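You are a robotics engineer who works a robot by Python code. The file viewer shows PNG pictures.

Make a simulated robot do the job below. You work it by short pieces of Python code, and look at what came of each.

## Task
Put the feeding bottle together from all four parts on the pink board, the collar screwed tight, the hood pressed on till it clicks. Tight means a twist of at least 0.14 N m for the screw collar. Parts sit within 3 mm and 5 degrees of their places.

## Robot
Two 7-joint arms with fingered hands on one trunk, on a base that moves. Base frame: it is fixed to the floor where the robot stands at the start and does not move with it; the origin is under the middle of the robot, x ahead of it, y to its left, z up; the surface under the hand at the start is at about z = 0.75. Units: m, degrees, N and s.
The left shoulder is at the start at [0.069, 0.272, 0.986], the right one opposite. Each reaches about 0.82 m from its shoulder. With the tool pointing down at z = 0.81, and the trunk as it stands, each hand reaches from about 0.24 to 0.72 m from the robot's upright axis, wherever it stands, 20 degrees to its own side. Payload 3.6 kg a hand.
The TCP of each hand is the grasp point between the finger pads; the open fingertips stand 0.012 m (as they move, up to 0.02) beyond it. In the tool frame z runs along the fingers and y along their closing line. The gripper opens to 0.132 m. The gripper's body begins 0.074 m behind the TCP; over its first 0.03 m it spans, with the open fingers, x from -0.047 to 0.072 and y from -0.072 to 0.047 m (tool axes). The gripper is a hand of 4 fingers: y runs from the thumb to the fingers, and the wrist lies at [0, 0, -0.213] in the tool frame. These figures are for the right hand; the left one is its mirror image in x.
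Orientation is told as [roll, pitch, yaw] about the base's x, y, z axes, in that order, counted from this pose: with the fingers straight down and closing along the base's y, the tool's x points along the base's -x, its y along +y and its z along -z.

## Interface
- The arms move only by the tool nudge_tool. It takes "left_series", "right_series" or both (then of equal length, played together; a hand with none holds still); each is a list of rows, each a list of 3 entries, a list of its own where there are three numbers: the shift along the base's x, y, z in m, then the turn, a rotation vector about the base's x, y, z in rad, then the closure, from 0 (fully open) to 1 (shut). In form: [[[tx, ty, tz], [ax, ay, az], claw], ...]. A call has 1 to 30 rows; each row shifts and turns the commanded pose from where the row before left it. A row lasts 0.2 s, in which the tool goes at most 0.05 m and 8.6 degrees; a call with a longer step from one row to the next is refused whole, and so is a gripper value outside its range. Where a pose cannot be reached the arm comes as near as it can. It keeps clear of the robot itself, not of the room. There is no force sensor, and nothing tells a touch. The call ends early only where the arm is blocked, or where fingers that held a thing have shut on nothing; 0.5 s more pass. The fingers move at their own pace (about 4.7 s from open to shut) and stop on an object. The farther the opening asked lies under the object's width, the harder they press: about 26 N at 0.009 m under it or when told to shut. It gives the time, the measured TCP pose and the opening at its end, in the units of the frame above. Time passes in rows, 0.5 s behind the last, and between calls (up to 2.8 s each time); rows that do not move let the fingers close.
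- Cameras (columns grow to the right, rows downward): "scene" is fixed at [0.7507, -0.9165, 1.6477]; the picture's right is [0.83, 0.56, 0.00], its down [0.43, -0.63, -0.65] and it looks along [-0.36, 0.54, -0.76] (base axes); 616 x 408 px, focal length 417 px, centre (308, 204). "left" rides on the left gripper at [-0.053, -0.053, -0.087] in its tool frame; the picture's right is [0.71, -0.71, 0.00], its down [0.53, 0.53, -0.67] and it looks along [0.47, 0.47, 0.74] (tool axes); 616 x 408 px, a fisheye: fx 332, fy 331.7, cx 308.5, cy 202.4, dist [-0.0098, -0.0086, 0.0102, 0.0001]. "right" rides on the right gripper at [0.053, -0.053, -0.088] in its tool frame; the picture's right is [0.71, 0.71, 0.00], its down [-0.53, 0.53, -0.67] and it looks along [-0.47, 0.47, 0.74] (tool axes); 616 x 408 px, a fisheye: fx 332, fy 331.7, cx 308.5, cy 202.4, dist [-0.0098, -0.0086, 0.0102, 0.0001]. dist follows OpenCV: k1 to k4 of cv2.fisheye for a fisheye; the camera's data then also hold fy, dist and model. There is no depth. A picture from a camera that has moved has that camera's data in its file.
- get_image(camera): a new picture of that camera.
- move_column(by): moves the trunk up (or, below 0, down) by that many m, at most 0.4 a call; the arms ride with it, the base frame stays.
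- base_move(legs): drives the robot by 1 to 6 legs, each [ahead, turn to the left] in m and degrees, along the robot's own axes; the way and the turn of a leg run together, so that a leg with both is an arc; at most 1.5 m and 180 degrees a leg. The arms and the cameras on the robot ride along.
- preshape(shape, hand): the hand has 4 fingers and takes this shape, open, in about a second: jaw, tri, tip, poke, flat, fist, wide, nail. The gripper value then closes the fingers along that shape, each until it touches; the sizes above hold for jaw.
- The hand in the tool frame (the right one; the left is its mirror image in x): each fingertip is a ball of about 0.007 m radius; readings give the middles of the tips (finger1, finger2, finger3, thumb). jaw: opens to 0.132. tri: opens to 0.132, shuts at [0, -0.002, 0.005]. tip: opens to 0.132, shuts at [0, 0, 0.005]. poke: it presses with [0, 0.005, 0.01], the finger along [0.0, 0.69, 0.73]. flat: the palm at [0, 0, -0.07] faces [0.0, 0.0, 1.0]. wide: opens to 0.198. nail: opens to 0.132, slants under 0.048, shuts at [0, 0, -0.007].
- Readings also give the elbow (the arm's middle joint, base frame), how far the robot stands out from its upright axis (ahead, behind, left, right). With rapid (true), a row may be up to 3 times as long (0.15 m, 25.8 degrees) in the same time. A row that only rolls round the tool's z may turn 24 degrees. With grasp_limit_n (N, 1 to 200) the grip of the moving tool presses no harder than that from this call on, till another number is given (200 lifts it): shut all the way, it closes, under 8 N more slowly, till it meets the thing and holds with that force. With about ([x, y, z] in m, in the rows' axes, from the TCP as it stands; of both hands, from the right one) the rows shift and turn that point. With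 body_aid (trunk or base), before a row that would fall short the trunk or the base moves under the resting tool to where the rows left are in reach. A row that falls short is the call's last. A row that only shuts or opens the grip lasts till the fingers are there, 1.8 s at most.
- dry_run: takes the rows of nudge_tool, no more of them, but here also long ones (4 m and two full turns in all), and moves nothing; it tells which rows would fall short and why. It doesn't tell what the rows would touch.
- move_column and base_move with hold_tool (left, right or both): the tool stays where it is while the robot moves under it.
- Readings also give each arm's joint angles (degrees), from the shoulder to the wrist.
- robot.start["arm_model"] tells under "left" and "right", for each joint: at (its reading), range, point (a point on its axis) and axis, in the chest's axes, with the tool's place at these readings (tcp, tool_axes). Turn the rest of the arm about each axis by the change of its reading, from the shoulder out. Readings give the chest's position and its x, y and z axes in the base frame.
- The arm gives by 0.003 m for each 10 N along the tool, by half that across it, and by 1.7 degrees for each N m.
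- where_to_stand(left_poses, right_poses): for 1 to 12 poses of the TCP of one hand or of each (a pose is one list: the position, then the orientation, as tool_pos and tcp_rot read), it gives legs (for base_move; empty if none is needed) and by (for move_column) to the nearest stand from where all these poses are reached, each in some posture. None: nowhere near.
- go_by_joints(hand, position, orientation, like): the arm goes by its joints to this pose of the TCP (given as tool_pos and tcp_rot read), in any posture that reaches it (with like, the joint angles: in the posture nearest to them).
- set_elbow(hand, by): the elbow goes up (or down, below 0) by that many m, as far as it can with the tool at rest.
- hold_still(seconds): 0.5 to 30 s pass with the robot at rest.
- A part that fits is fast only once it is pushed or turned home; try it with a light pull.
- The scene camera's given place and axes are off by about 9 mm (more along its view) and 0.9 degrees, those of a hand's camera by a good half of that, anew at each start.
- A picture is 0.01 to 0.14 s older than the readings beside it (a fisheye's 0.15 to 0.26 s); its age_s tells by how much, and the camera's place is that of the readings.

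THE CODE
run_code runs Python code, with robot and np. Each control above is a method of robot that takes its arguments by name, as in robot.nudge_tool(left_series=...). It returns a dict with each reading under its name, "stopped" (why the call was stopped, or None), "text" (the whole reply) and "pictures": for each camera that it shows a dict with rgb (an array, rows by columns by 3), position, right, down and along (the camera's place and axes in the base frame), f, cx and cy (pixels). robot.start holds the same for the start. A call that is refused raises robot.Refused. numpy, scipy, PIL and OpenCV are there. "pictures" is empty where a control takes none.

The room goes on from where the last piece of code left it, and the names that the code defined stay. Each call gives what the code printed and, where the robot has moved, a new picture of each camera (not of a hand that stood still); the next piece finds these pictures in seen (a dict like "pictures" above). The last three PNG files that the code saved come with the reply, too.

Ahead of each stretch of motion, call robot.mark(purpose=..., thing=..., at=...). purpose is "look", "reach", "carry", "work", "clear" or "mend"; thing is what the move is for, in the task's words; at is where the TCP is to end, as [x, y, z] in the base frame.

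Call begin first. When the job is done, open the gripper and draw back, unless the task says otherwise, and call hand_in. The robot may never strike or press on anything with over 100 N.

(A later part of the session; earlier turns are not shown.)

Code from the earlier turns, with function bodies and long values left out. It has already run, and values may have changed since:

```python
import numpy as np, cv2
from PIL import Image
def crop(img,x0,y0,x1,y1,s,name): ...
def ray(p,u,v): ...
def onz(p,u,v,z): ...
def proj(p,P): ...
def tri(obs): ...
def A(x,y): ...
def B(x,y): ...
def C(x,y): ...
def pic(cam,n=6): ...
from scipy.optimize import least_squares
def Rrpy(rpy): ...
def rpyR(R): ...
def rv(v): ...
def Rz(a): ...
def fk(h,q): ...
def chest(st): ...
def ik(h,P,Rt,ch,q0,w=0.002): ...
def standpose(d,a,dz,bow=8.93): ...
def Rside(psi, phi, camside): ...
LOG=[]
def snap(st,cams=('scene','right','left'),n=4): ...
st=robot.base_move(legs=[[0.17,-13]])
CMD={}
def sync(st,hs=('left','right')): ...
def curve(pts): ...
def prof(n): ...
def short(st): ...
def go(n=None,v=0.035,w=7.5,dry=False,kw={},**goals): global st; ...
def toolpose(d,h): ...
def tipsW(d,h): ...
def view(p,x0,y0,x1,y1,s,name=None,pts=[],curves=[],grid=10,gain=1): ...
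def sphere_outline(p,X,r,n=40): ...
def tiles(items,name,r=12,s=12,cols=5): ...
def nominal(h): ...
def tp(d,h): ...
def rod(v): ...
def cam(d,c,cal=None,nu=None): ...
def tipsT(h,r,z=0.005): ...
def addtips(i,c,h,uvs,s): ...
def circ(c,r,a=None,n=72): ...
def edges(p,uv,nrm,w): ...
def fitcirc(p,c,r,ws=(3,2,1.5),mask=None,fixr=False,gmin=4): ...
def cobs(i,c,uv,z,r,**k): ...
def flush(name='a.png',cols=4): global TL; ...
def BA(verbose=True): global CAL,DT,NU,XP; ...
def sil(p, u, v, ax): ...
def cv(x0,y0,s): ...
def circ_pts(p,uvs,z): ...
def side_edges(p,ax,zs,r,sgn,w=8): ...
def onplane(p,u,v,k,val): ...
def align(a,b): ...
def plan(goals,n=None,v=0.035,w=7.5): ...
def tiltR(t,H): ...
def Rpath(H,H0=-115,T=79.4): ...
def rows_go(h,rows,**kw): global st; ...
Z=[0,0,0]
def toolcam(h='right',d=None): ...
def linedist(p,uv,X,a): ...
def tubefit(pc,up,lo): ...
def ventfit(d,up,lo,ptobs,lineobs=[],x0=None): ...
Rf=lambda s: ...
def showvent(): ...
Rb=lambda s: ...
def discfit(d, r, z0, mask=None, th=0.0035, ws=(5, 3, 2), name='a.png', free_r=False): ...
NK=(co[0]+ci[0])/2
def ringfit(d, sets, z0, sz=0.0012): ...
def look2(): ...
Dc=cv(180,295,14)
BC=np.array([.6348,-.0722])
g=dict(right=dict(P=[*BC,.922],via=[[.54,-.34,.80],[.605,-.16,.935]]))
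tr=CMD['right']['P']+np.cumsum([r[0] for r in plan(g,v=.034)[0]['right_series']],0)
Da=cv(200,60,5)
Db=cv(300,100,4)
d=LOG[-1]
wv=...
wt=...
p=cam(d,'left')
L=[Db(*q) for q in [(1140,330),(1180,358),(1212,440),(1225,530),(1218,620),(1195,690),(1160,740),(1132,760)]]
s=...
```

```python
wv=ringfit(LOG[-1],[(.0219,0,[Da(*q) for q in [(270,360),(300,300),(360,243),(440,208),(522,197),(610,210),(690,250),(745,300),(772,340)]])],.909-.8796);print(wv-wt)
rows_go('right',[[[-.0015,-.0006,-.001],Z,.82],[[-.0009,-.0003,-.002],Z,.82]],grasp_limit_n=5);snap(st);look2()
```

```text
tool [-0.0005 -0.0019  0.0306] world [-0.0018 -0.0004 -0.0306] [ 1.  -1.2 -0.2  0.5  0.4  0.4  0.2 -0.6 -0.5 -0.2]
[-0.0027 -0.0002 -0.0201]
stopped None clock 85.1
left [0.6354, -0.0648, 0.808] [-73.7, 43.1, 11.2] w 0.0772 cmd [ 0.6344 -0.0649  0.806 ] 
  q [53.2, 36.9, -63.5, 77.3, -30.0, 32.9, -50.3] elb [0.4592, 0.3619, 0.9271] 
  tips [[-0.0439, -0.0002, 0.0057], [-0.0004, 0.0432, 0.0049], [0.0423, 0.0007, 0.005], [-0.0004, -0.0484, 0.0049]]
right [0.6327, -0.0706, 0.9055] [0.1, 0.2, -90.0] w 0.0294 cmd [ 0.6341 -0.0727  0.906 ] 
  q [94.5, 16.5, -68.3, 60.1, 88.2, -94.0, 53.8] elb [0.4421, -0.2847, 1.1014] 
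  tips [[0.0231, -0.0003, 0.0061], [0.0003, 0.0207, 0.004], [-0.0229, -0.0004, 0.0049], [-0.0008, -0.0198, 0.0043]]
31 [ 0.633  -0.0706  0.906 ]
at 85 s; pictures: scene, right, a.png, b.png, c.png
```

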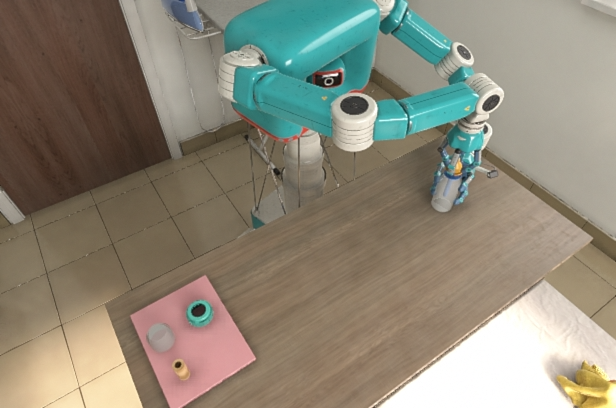

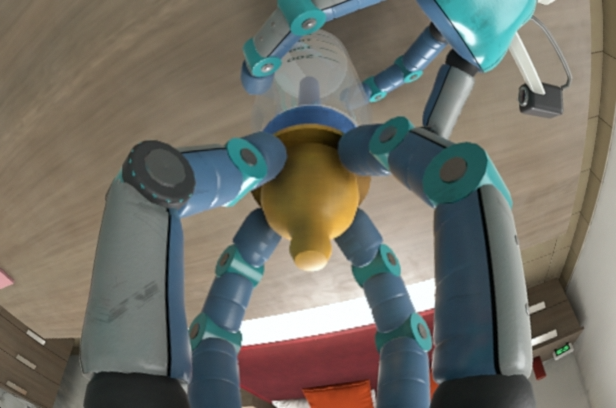

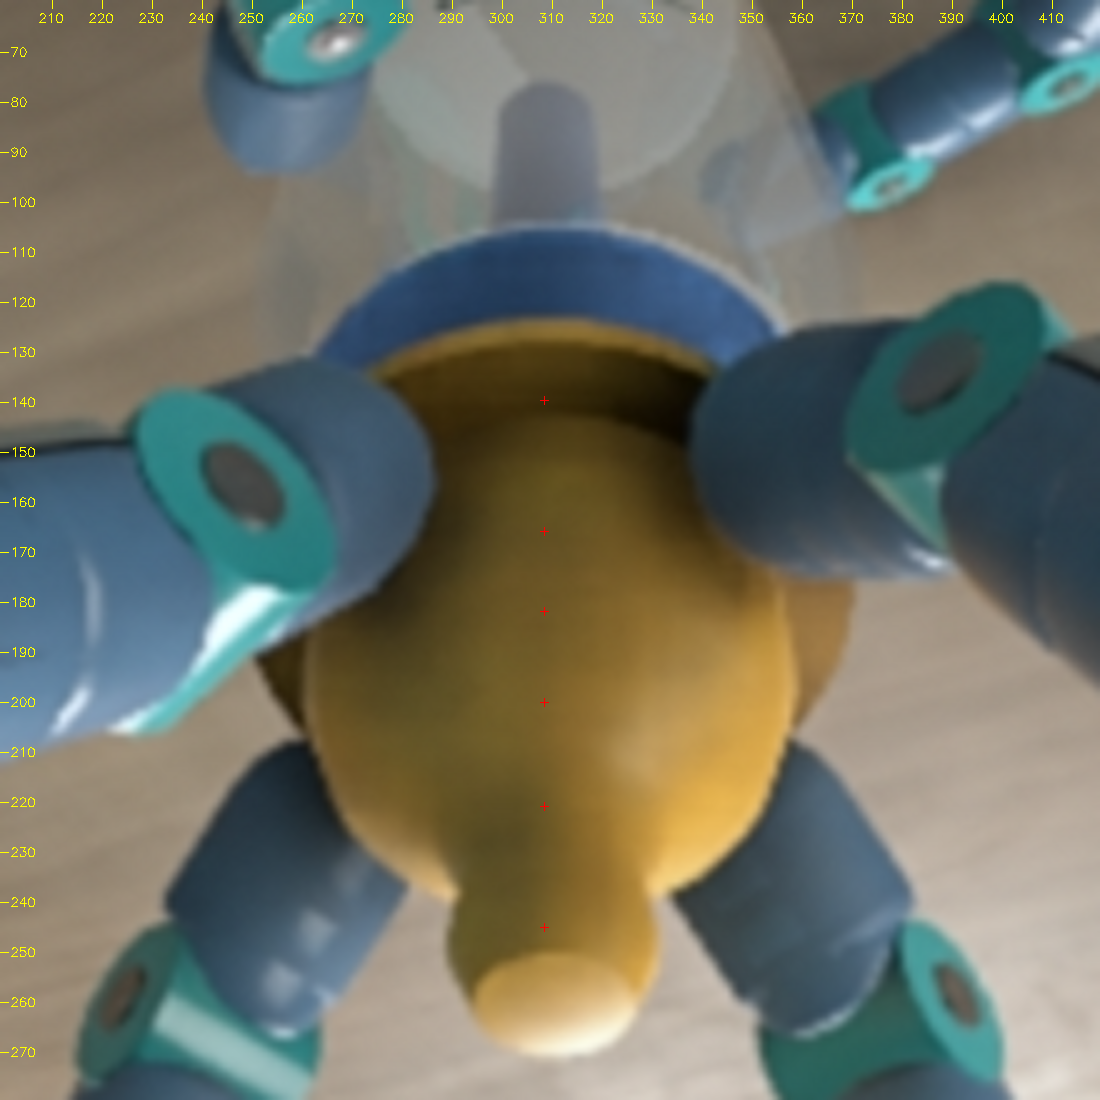

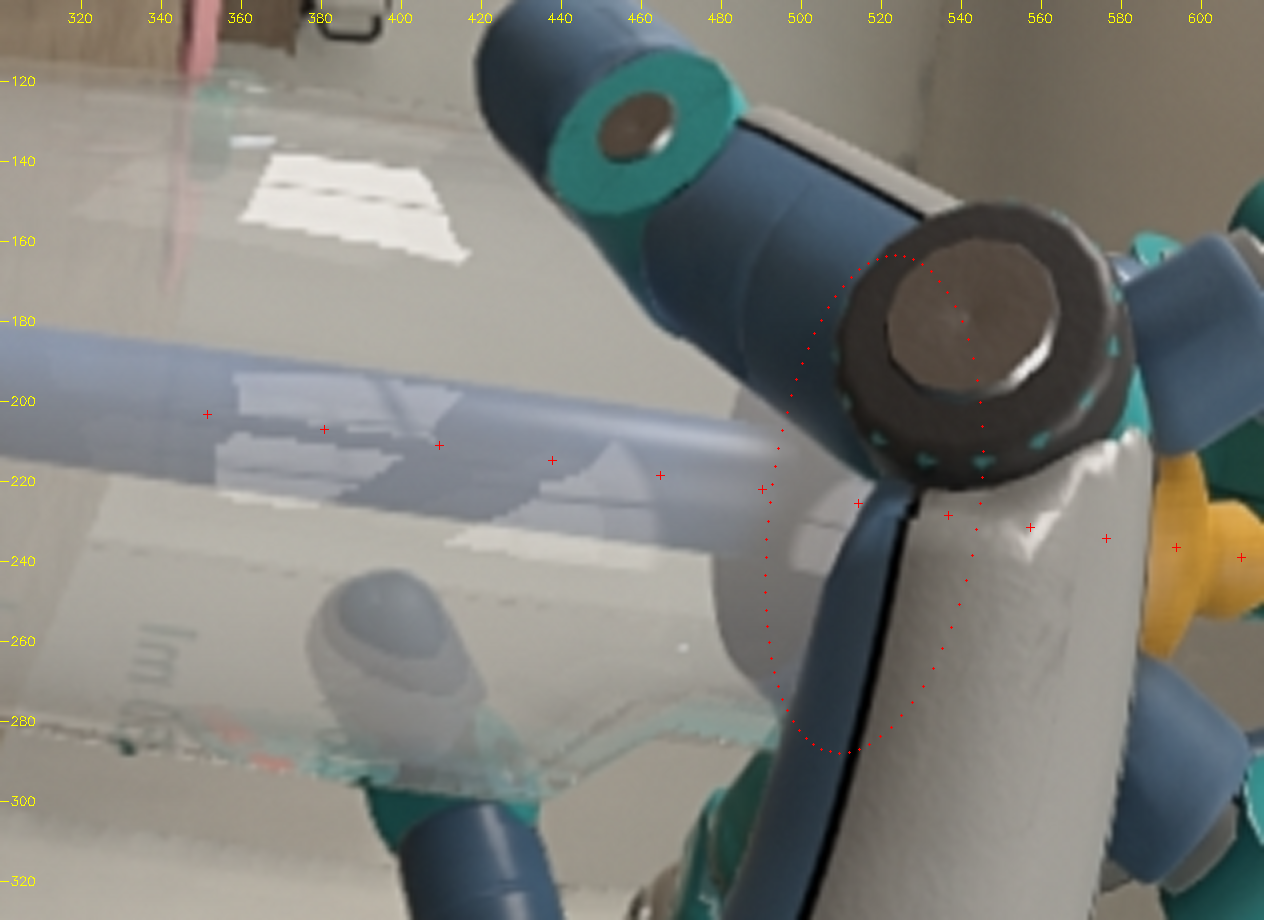

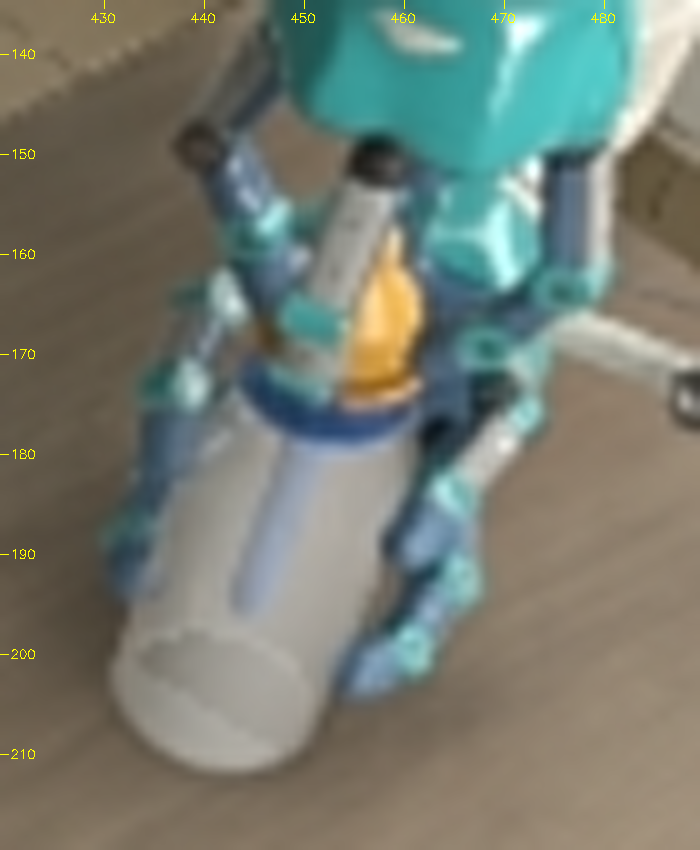

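```python
rows_go('right',[[[0,0,-.0025],Z,.82]]*5,grasp_limit_n=5);snap(st);look2()
```

```text
stopped None clock 86.6
left [0.6353, -0.0648, 0.808] [-73.7, 43.1, 11.2] w 0.0772 cmd [ 0.6344 -0.0649  0.806 ] 
  q [53.2, 36.9, -63.5, 77.3, -30.0, 32.9, -50.3] elb [0.4592, 0.3619, 0.9271] 
  tips [[-0.0439, -0.0002, 0.0057], [-0.0004, 0.0432, 0.0049], [0.0423, 0.0007, 0.005], [-0.0004, -0.0484, 0.0049]]
right [0.6337, -0.0713, 0.8919] [0.1, 0.2, -89.9] w 0.0297 cmd [ 0.6341 -0.0727  0.8935] 
  q [93.1, 16.3, -68.8, 60.6, 87.3, -92.9, 53.9] elb [0.4358, -0.2882, 1.0932] 
  tips [[0.0231, -0.0003, 0.0061], [0.0003, 0.0207, 0.004], [-0.0229, -0.0004, 0.0049], [-0.0008, -0.0198, 0.0043]]
32 [ 0.6334 -0.0713  0.8923]
at 87 s; pictures: scene, right, a.png, b.png, c.png
```

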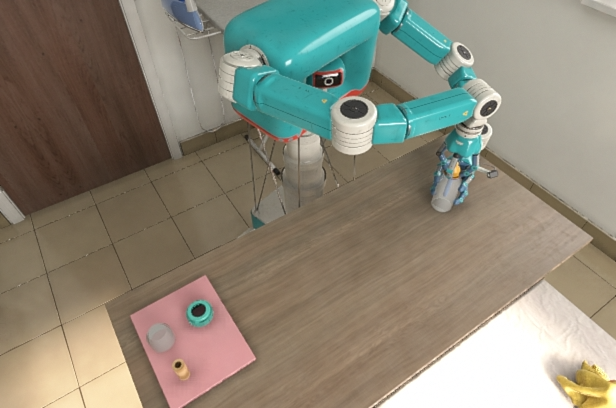

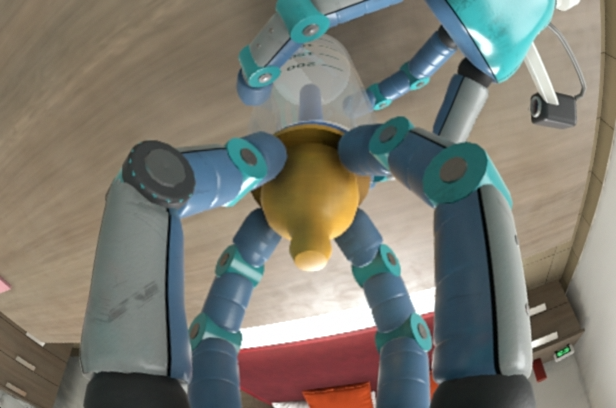

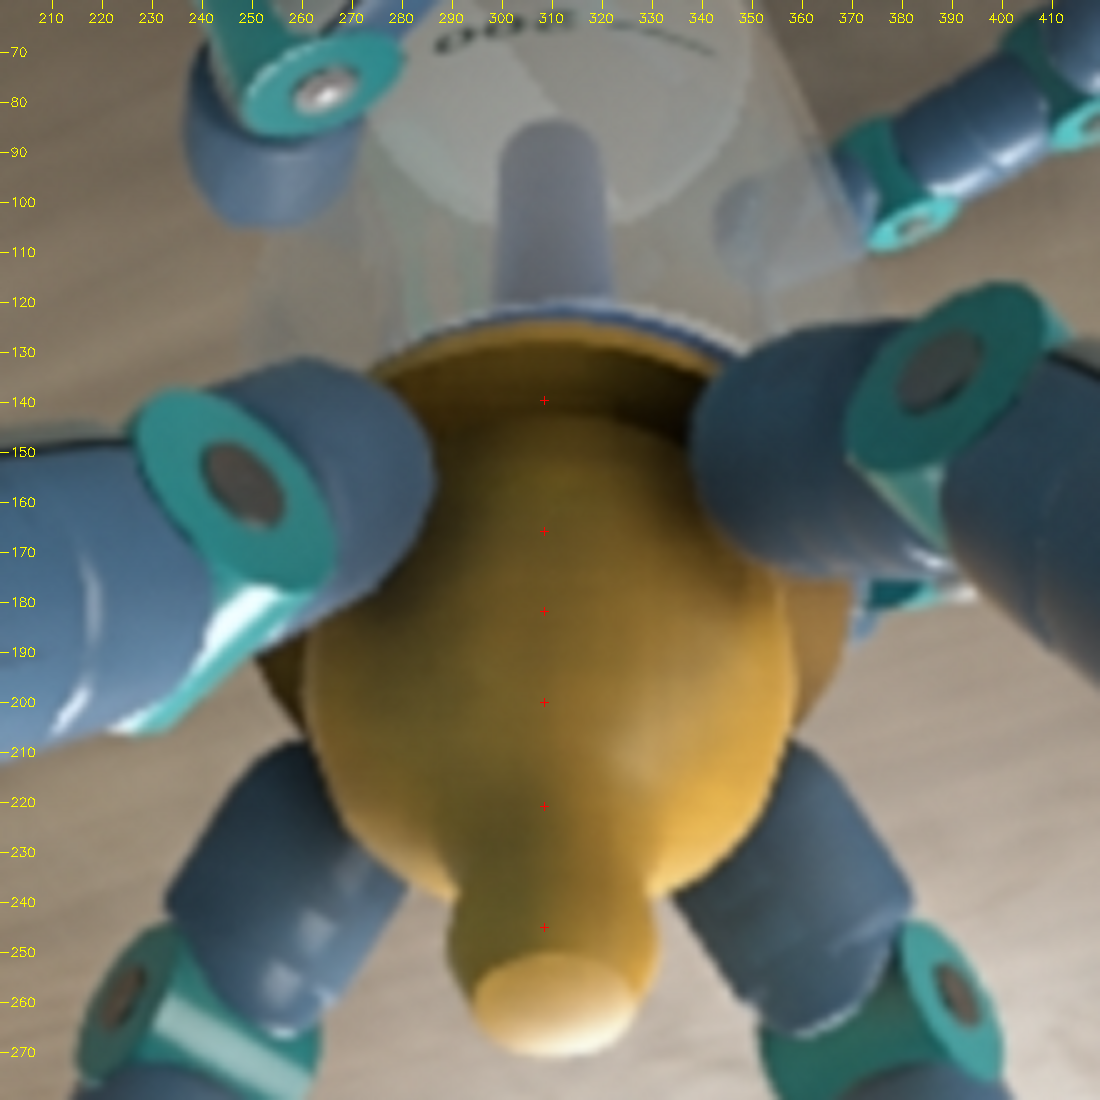

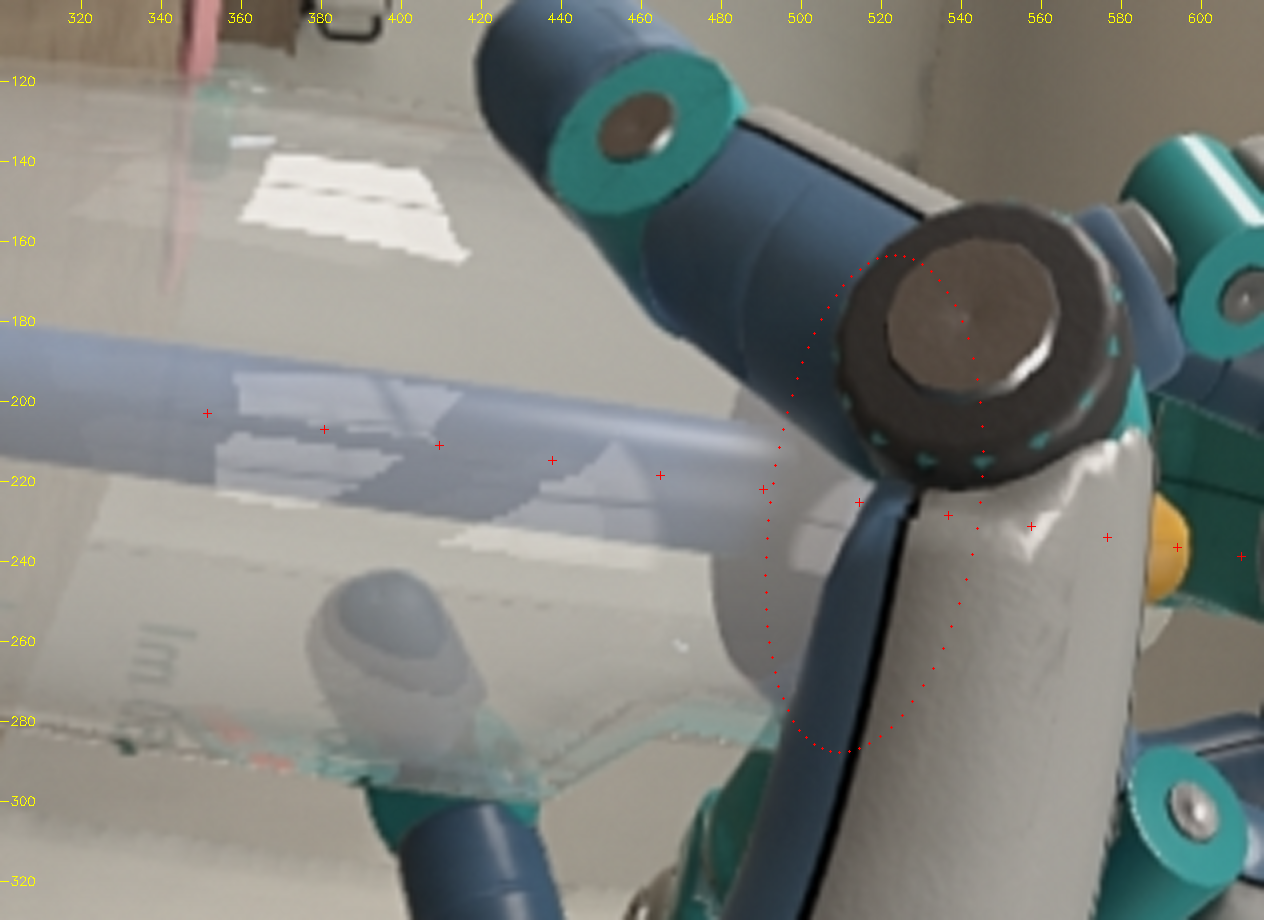

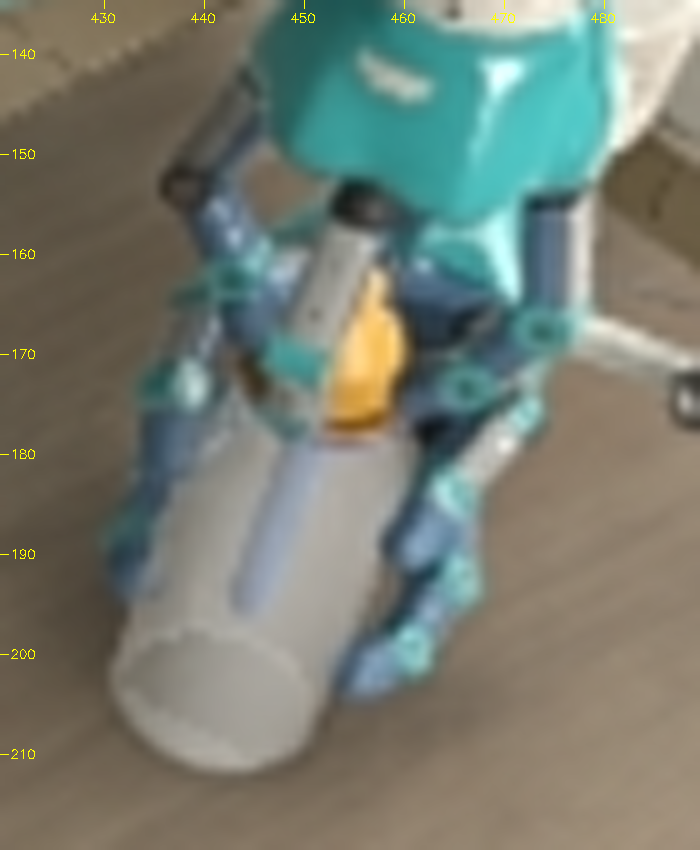

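```python
rows_go('right',[[[.0002,.0002,-.0013],Z,.82]],grasp_limit_n=5)
robot.mark(purpose='clear',thing='teat',at=[.634,-.072,.935])
rows_go('right',[[Z,Z,.66],[[0,0,.008],Z,.63],[[0,0,.016],Z,.6],[[0,0,.018],Z,.57]]);snap(st);look2()
Image.fromarray(np.vstack([view(LOG[27]['right'],0,0,220,90,6),view(LOG[28]['right'],30,0,250,70,6)])).save('b.png')
```

```text
stopped None clock 87.3
left [0.6353, -0.0648, 0.808] [-73.7, 43.1, 11.2] w 0.0772 cmd [ 0.6344 -0.0649  0.806 ] 
  q [53.2, 36.9, -63.5, 77.2, -30.0, 32.9, -50.3] elb [0.4592, 0.3619, 0.9271] 
  tips [[-0.0439, -0.0002, 0.0057], [-0.0004, 0.0432, 0.0049], [0.0423, 0.0007, 0.005], [-0.0004, -0.0484, 0.0049]]
right [0.6342, -0.0712, 0.8918] [0.1, 0.2, -90.0] w 0.0298 cmd [ 0.6343 -0.0725  0.8922] 
  q [93.1, 16.2, -68.8, 60.3, 87.3, -92.9, 53.8] elb [0.4393, -0.2844, 1.0932] 
  tips [[0.0217, -0.0008, 0.0055], [0.0003, 0.0207, 0.004], [-0.0229, -0.0004, 0.0049], [-0.0008, -0.0198, 0.0043]]
stopped None clock 89.2
left [0.6353, -0.0648, 0.808] [-73.7, 43.1, 11.2] w 0.0772 cmd [ 0.6344 -0.0649  0.806 ] 
  q [53.2, 36.9, -63.4, 77.3, -30.0, 32.9, -50.3] elb [0.4592, 0.3619, 0.9271] 
  tips [[-0.0439, -0.0002, 0.0057], [-0.0004, 0.0432, 0.0049], [0.0423, 0.0007, 0.005], [-0.0004, -0.0484, 0.0049]]
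right [0.6342, -0.0726, 0.9348] [0.1, 0.2, -89.9] w 0.057 cmd [ 0.6343 -0.0725  0.9342] 
  q [96.6, 17.0, -66.2, 59.5, 89.1, -96.8, 53.4] elb [0.4377, -0.2851, 1.1144] 
  tips [[0.0344, -0.0001, 0.0049], [-0.0001, 0.0352, 0.0053], [-0.0352, -0.0001, 0.0046], [0.0005, -0.0349, 0.0055]]
33 [ 0.6336 -0.0719  0.9353]
at 89 s; pictures: scene, right, a.png, c.png, b.png
```

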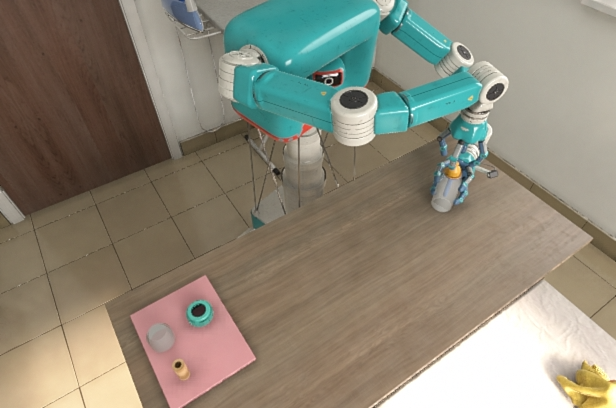

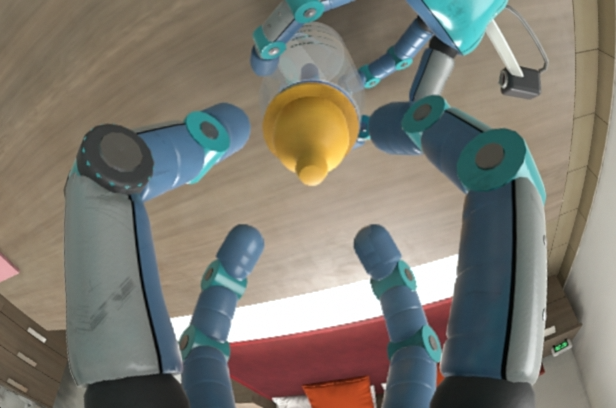

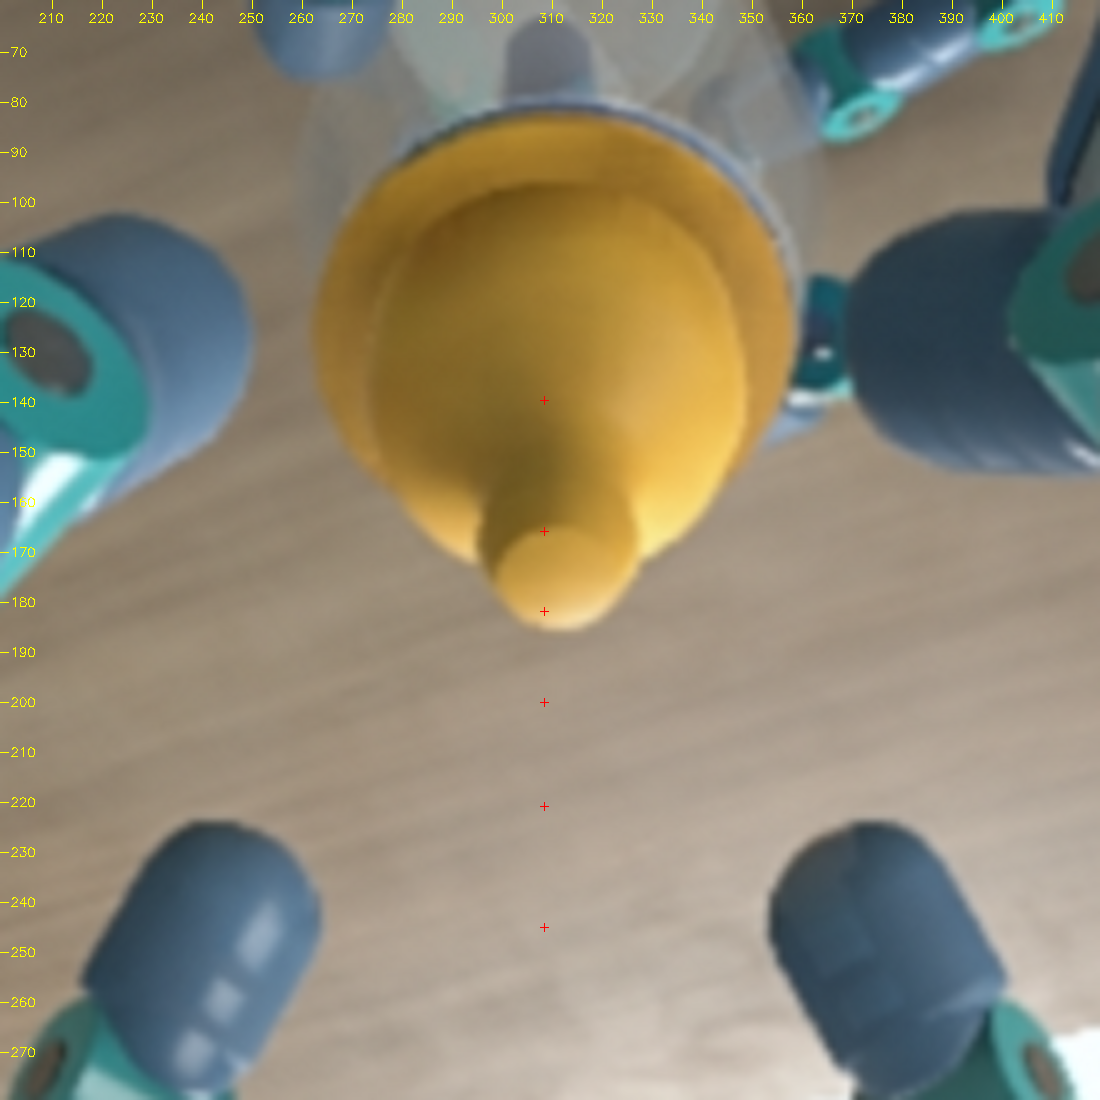

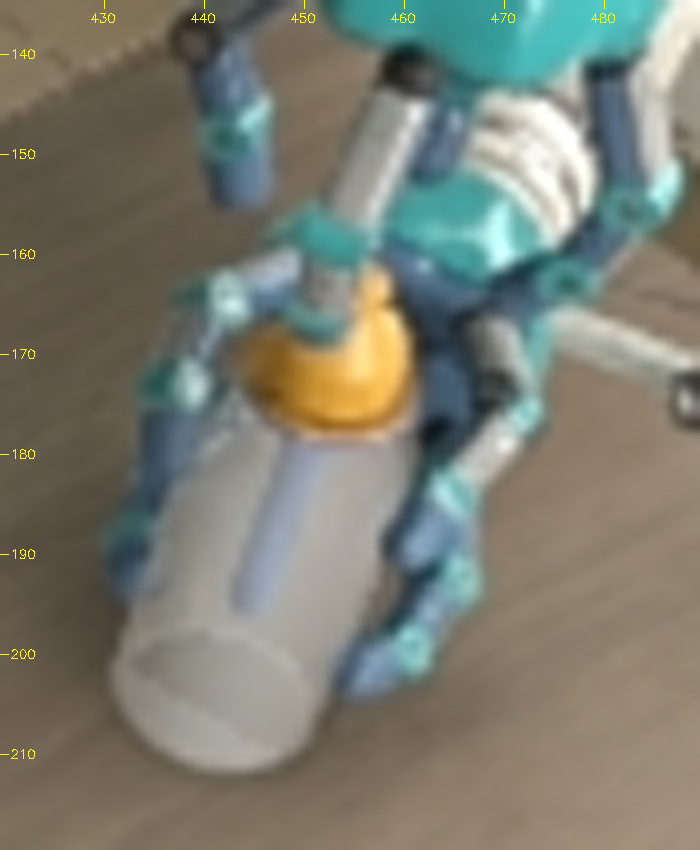

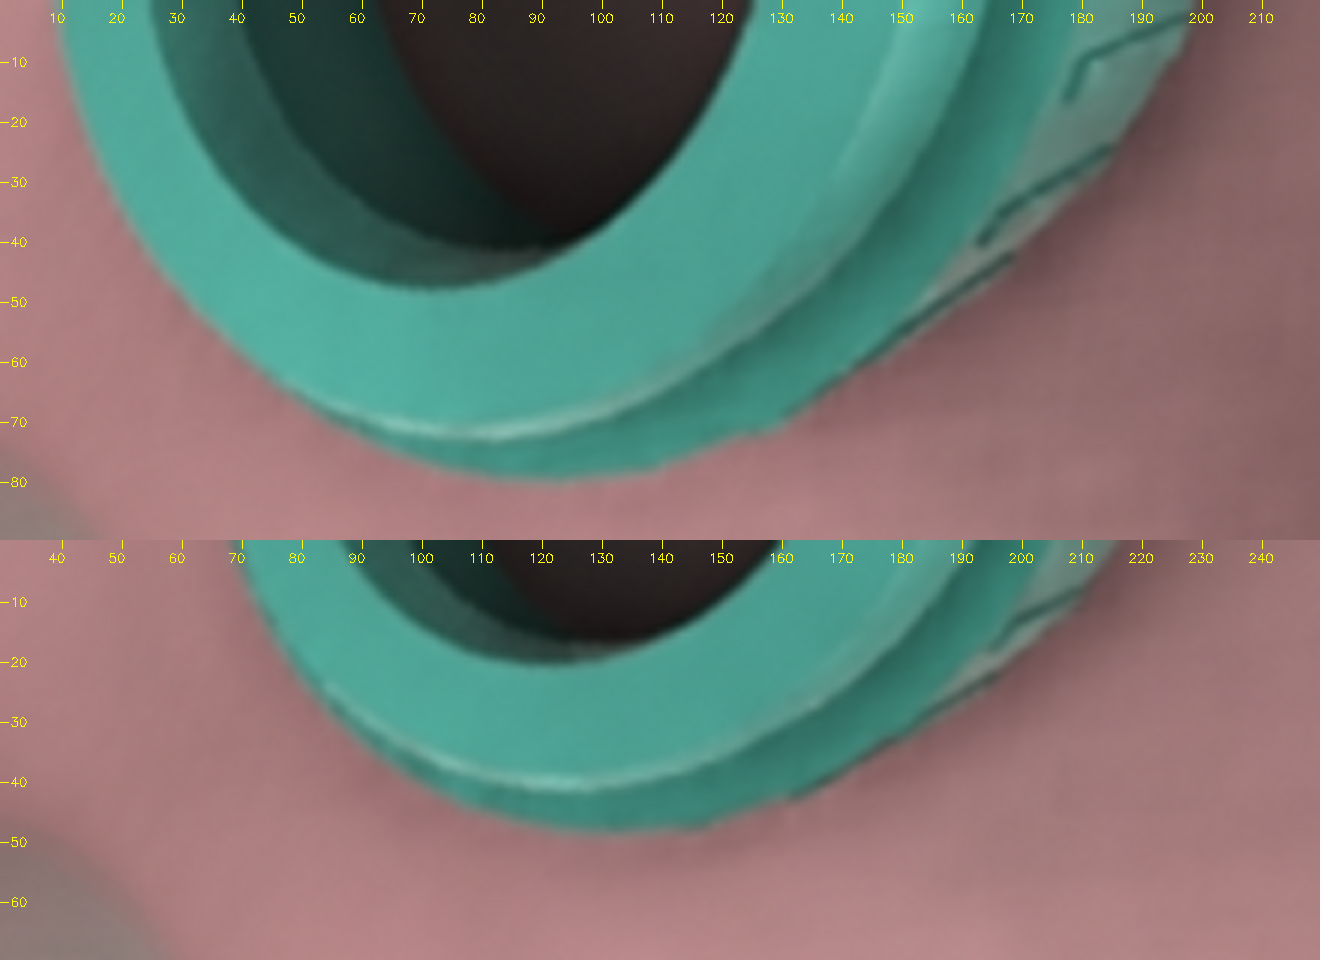

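```python
p=cam(LOG[27],'right');D_=cv(0,0,6)
hole=[D_(*q) for q in [(151,30),(185,140),(270,235),(430,290),(560,250),(680,145),(752,10)]]
CC,rh,e=circ_pts(p,hole,.782);print(CC,rh,e)
print(onz(cam(LOG[25],'scene'),*Dc(259,213),.781))
def zr(p,L,c,z0=.775):
    s=least_squares(lambda x:[np.linalg.norm(onz(p,u,v,x[0])[:2]-c[:2])-x[1] for u,v in L],[z0,.026],x_scale=.001);return s.x,np.abs(s.fun).max()
print('step edge',zr(p,[D_(*q) for q in [(380,440),(470,473),(550,480),(660,468),(760,425),(860,358),(950,262),(1020,160),(1072,20)]],CC))
print('spigot base',zr(p,[D_(*q) for q in [(700,385),(800,297),(880,205),(950,95),(987,10)]],CC))
print('top edge',zr(p,[D_(*q) for q in [(62,30),(100,170),(190,305),(380,420),(480,425),(680,345),(810,195),(898,10)]],CC))
for q in [(243,20),(300,150),(400,228),(510,251)]:
    print('lip bottom',[round(np.linalg.norm(onz(p,*D_(*q),z)[:2]-CC[:2]),4) for z in (.776,.777,.778,.779)])
print('inner wall',[round(np.linalg.norm(onz(p,*D_(*q),.7588)[:2]-CC[:2]),4) for q in [(385,20),(440,130),(520,210)]],'outer',[round(np.linalg.norm(onz(p,*D_(*q),.7588)[:2]-CC[:2]),4) for q in [(1190,20),(1118,148),(1018,255)]])
p=cam(LOG[16],'right',nu=NU[16,'right']);D_=cv(0,270,7)
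c2=circ_pts(p,[D_(*q) for q in [(545,507),(430,555),(330,660),(265,780),(243,900),(255,960)]],.782);print(c2)
print('step edge',zr(p,[D_(*q) for q in [(590,240),(490,225),(350,258),(210,340),(90,470),(5,610)]],CC),zr(p,[D_(*q) for q in [(10,185),(130,120),(260,94),(390,112)]],CC))
```

```text
[ 0.301  -0.6998  0.782 ] 0.017885427053240022 0.00030415231989010597
[ 0.302  -0.6983  0.781 ]
step edge (array([0.7753, 0.0299]), np.float64(0.00029907200507294646))
spigot base (array([0.7779, 0.0263]), np.float64(0.0003095835938231109))
top edge (array([0.7818, 0.0244]), np.float64(0.00038898341509774684))
lip bottom [np.float64(0.0172), np.float64(0.0163), np.float64(0.0154), np.float64(0.0144)]
lip bottom [np.float64(0.0178), np.float64(0.017), np.float64(0.0162), np.float64(0.0155)]
lip bottom [np.float64(0.0178), np.float64(0.0172), np.float64(0.0167), np.float64(0.0162)]
lip bottom [np.float64(0.0178), np.float64(0.0176), np.float64(0.0173), np.float64(0.0171)]
inner wall [np.float64(0.0224), np.float64(0.0227), np.float64(0.0231)] outer [np.float64(0.0304), np.float64(0.0304), np.float64(0.0304)]
(array([ 0.3009, -0.6987,  0.782 ]), np.float64(0.017688051598509516), np.float64(0.0002154646527968429))
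step edge (array([0.7741, 0.0284]), np.float64(0.0005949020706425799)) (array([0.7563, 0.0289]), np.float64(0.00020525458873784166))
at 89 s; pictures: none, as the robot has not moved
```

```python
CC=np.array([.3012,-.699,.782]);BC=np.array([.6344,-.0724])
robot.mark(purpose='reach',thing='collar',at=[.301,-.699,.774])
def yawto(a):
    Rc=CMD['right']['R'];return lambda s:Rz(a*s)@Rc
g=dict(right=dict(P=[CC[0]+.0007,CC[1]-.0005,.812],c=.44,Rf=yawto(120),via=[[.625,-.10,.965],[.48,-.42,.93],[.302,-.695,.88]]))
go(dry=True,v=.045,**g)
go(v=.045,**g);snap(st);
i=len(LOG)-1;p=cam(LOG[i],'right');print(i,tp(LOG[i],'right')[0])
view(p,200,40,420,260,5,'a.png',curves=[proj(p,circ([*CC[:2],z],r)) for z,r in [(.782,.0175),(.775,.0295),(.7588,.0295)]]);
```

```text
20 rows every row is in reach
right fingertips at the last pose, as now bent (base frame): [[0.271, -0.716, 0.806], [0.284, -0.668, 0.806], [0.332, -0.681, 0.806], [0.319, -0.729, 0.806]]
stopped None clock 93.9
left [0.6352, -0.0648, 0.808] [-73.7, 43.1, 11.2] w 0.0772 cmd [ 0.6344 -0.0649  0.806 ] 
  q [53.3, 37.0, -63.5, 77.5, -30.0, 32.7, -50.2] elb [0.4576, 0.3626, 0.9269] 
  tips [[-0.0439, -0.0002, 0.0057], [-0.0004, 0.0432, 0.0049], [0.0423, 0.0007, 0.005], [-0.0004, -0.0484, 0.0049]]
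right [0.3017, -0.698, 0.8119] [0.1, 0.0, 30.0] w 0.0731 cmd [ 0.3019 -0.6995  0.812 ] 
  q [37.7, 113.0, -71.2, 93.0, 115.0, -55.7, -142.8] elb [0.0863, -0.5829, 1.179] 
  tips [[0.0427, 0.0005, 0.0056], [-0.0005, 0.0427, 0.0043], [-0.0431, -0.0005, 0.0057], [-0.0002, -0.043, 0.0059]]
34 [ 0.3005 -0.6977  0.8111]
at 94 s; pictures: scene, right, a.png
```

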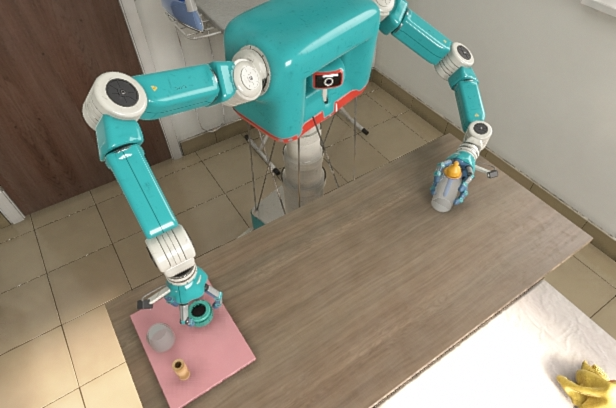

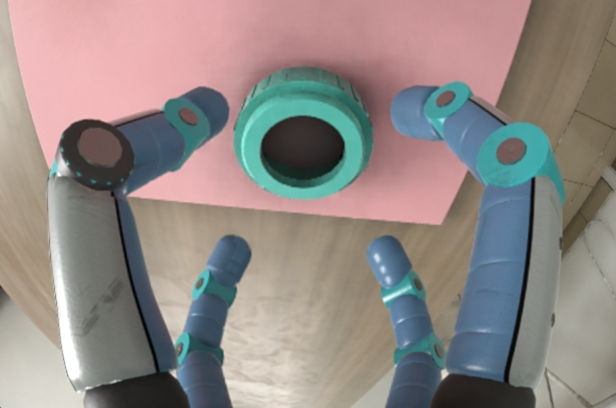

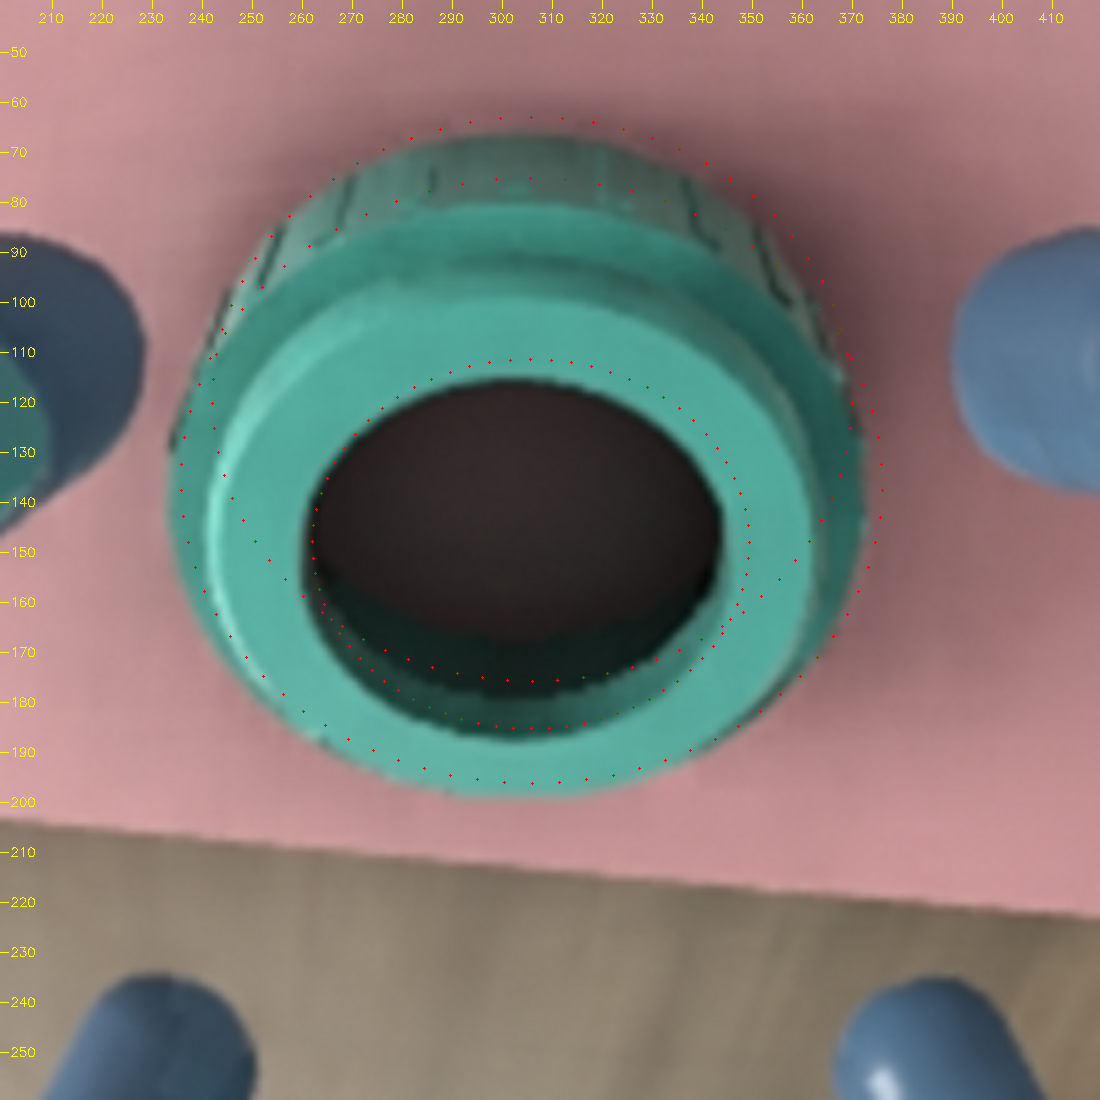

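```python
D_=cv(200,40,5)
w=ringfit(LOG[-1],[(.017,0,[D_(*q) for q in [(301,565),(515,378),(725,555),(515,742),(360,440),(670,438),(360,683),(670,683)]]),(.029,.007,[D_(*q) for q in [(166,505),(866,490),(520,203)]])],.8115-.782)
go(v=.012,right=dict(P=CMD['right']['P']+[w[0]*.6,w[1]*.6,-.0372],c=.47))
rows_go('right',[[Z,Z,.66]],grasp_limit_n=10);snap(st);
view(LOG[-1]['right'],190,80,430,290,5,'a.png',pts=proj(toolcam(),[[0,0,-.0077]]));print(tp(LOG[-1],'right')[0])
```

```text
tool [-0.0015 -0.0019  0.0277] world [ 0.0022 -0.0008 -0.0277] [-1.5  0.1  1.2 -0.7  0.6 -0.8  0.4 -0.4 -0.5  1.2  1.2 -1.1]
stopped None clock 95.4
left [0.6352, -0.0648, 0.808] [-73.7, 43.1, 11.4] w 0.0772 cmd [ 0.6344 -0.0649  0.806 ] 
  q [53.3, 37.1, -63.5, 77.5, -30.0, 32.7, -50.1] elb [0.4576, 0.3626, 0.9269] 
  tips [[-0.0439, -0.0002, 0.0057], [-0.0004, 0.0432, 0.0049], [0.0423, 0.0007, 0.005], [-0.0004, -0.0484, 0.0049]]
right [0.302, -0.6997, 0.7718] [0.2, -0.2, 29.9] w 0.0691 cmd [ 0.3032 -0.7     0.7748] 
  q [35.6, 108.6, -72.6, 90.9, 113.2, -51.7, -142.1] elb [0.0966, -0.5877, 1.1587] 
  tips [[0.0416, -0.0003, 0.0053], [0.0003, 0.0415, 0.0056], [-0.0412, -0.0003, 0.0045], [0.0006, -0.0412, 0.0047]]
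stopped None clock 96.5
left [0.6352, -0.0648, 0.808] [-73.7, 43.1, 11.1] w 0.0772 cmd [ 0.6344 -0.0649  0.806 ] 
  q [53.3, 37.0, -63.5, 77.5, -30.0, 32.7, -50.1] elb [0.4576, 0.3626, 0.9269] 
  tips [[-0.0439, -0.0002, 0.0057], [-0.0004, 0.0432, 0.0049], [0.0423, 0.0007, 0.005], [-0.0004, -0.0484, 0.0049]]
right [0.3021, -0.6997, 0.7721] [0.2, -0.1, 30.0] w 0.0544 cmd [ 0.3032 -0.7     0.7748] 
  q [35.6, 108.7, -72.6, 90.9, 113.2, -51.8, -142.1] elb [0.0966, -0.5877, 1.1587] 
  tips [[0.0332, 0.0002, 0.0049], [0.0, 0.0331, 0.0043], [-0.0328, -0.0001, 0.0043], [0.0003, -0.0328, 0.0047]]
[ 0.3014 -0.6996  0.7729]
at 96 s; pictures: scene, right, a.png
```

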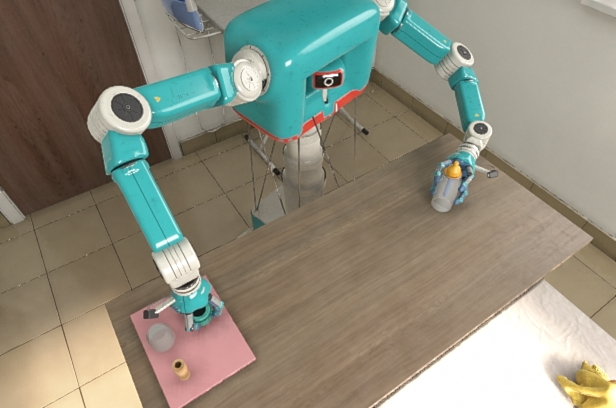

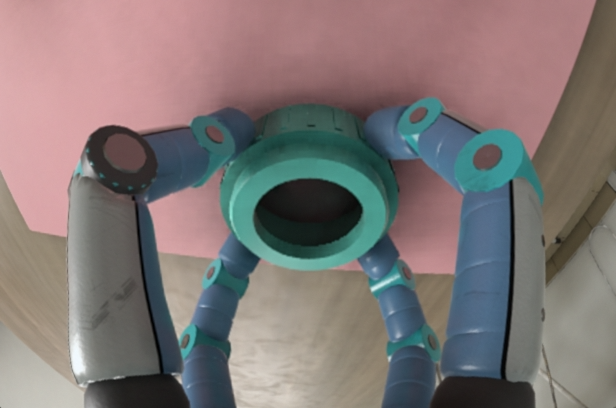

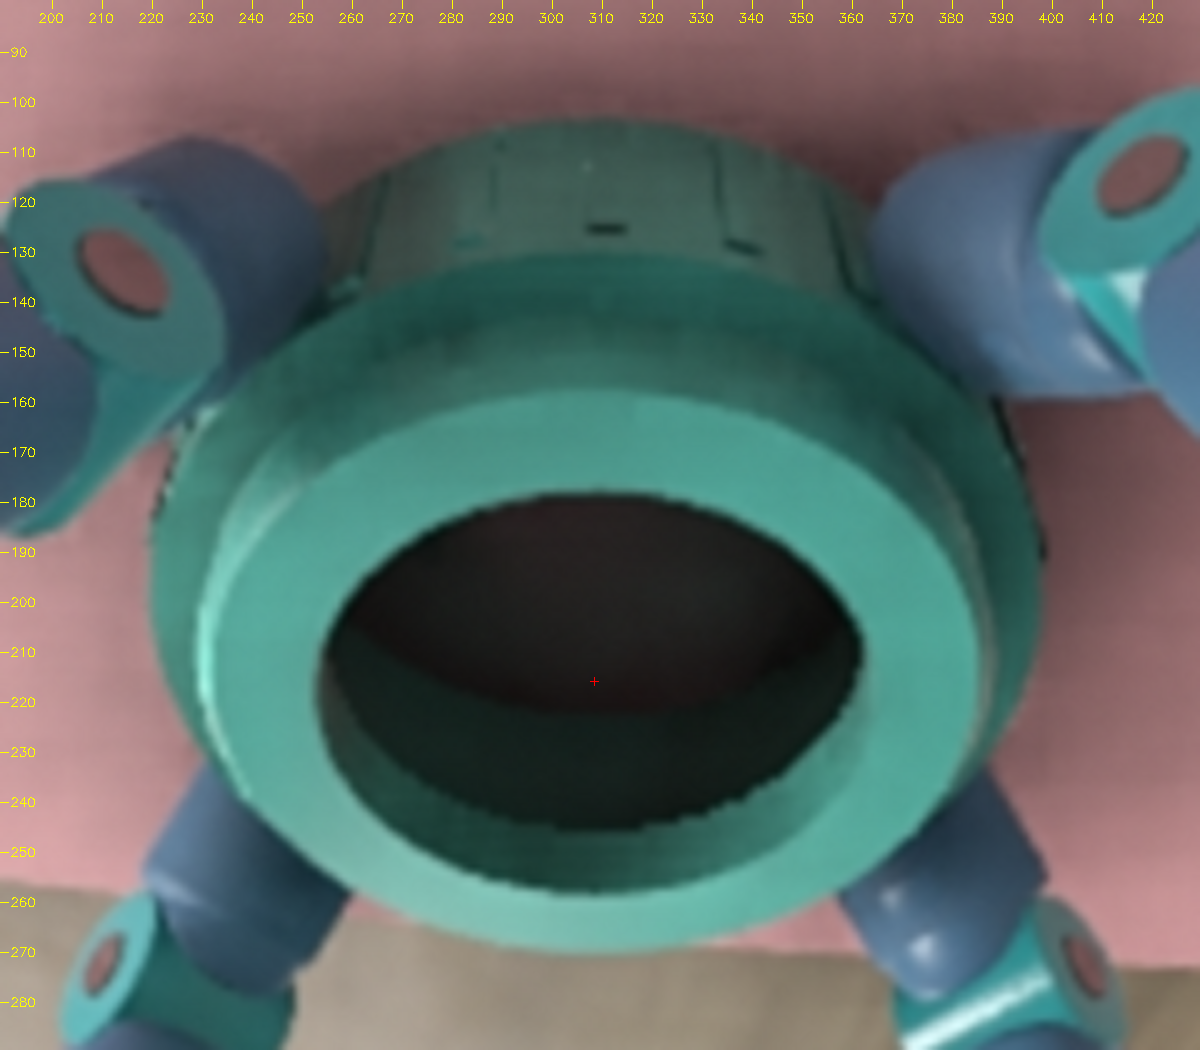

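```python
robot.mark(purpose='carry',thing='collar',at=[0.634,-0.072,0.885])
g=dict(right=dict(P=[*BC,.948],Rf=yawto(60),via=[[.303,-.70,.84],[.48,-.42,.84],[.60,-.17,.965]]))
tr=CMD['right']['P']+np.cumsum([r[0] for r in plan(g,v=.038)[0]['right_series']],0);print(len(tr),tr[:3],tr[-6:])
go(dry=True,v=.038,**g)
go(v=.038,kw=dict(grasp_limit_n=10),**g);snap(st);look2()
```

```text
23 [[ 0.3037 -0.6992  0.7842]
 [ 0.3078 -0.6926  0.8013]
 [ 0.3195 -0.674   0.8189]] [[ 0.586  -0.1945  0.9411]
 [ 0.6005 -0.1603  0.9481]
 [ 0.6146 -0.1254  0.9514]
 [ 0.6248 -0.0989  0.9511]
 [ 0.6313 -0.0812  0.9494]
 [ 0.6344 -0.0724  0.948 ]]
23 rows every row is in reach
right fingertips at the last pose, as now bent (base frame): [[0.634, -0.104, 0.942], [0.601, -0.071, 0.943], [0.634, -0.038, 0.943], [0.667, -0.071, 0.942]]
stopped None clock 101.6
left [0.6353, -0.0649, 0.808] [-73.7, 43.1, 11.1] w 0.0772 cmd [ 0.6344 -0.0649  0.806 ] 
  q [53.2, 36.9, -63.4, 77.3, -30.0, 32.9, -50.3] elb [0.4575, 0.3619, 0.9261] 
  tips [[-0.0439, -0.0002, 0.0057], [-0.0004, 0.0432, 0.0049], [0.0423, 0.0007, 0.005], [-0.0004, -0.0484, 0.0049]]
right [0.6341, -0.0719, 0.9476] [0.0, 0.0, 89.7] w 0.0544 cmd [ 0.6344 -0.0724  0.948 ] 
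  q [98.0, 16.6, -65.7, 58.1, 89.7, -98.2, -126.8] elb [0.4399, -0.2794, 1.1198] 
  tips [[0.0332, 0.0002, 0.0049], [0.0, 0.0331, 0.0043], [-0.0328, -0.0001, 0.0043], [0.0003, -0.0328, 0.0047]]
36 [ 0.6336 -0.072   0.9476]
at 102 s; pictures: scene, right, a.png, b.png, c.png
```

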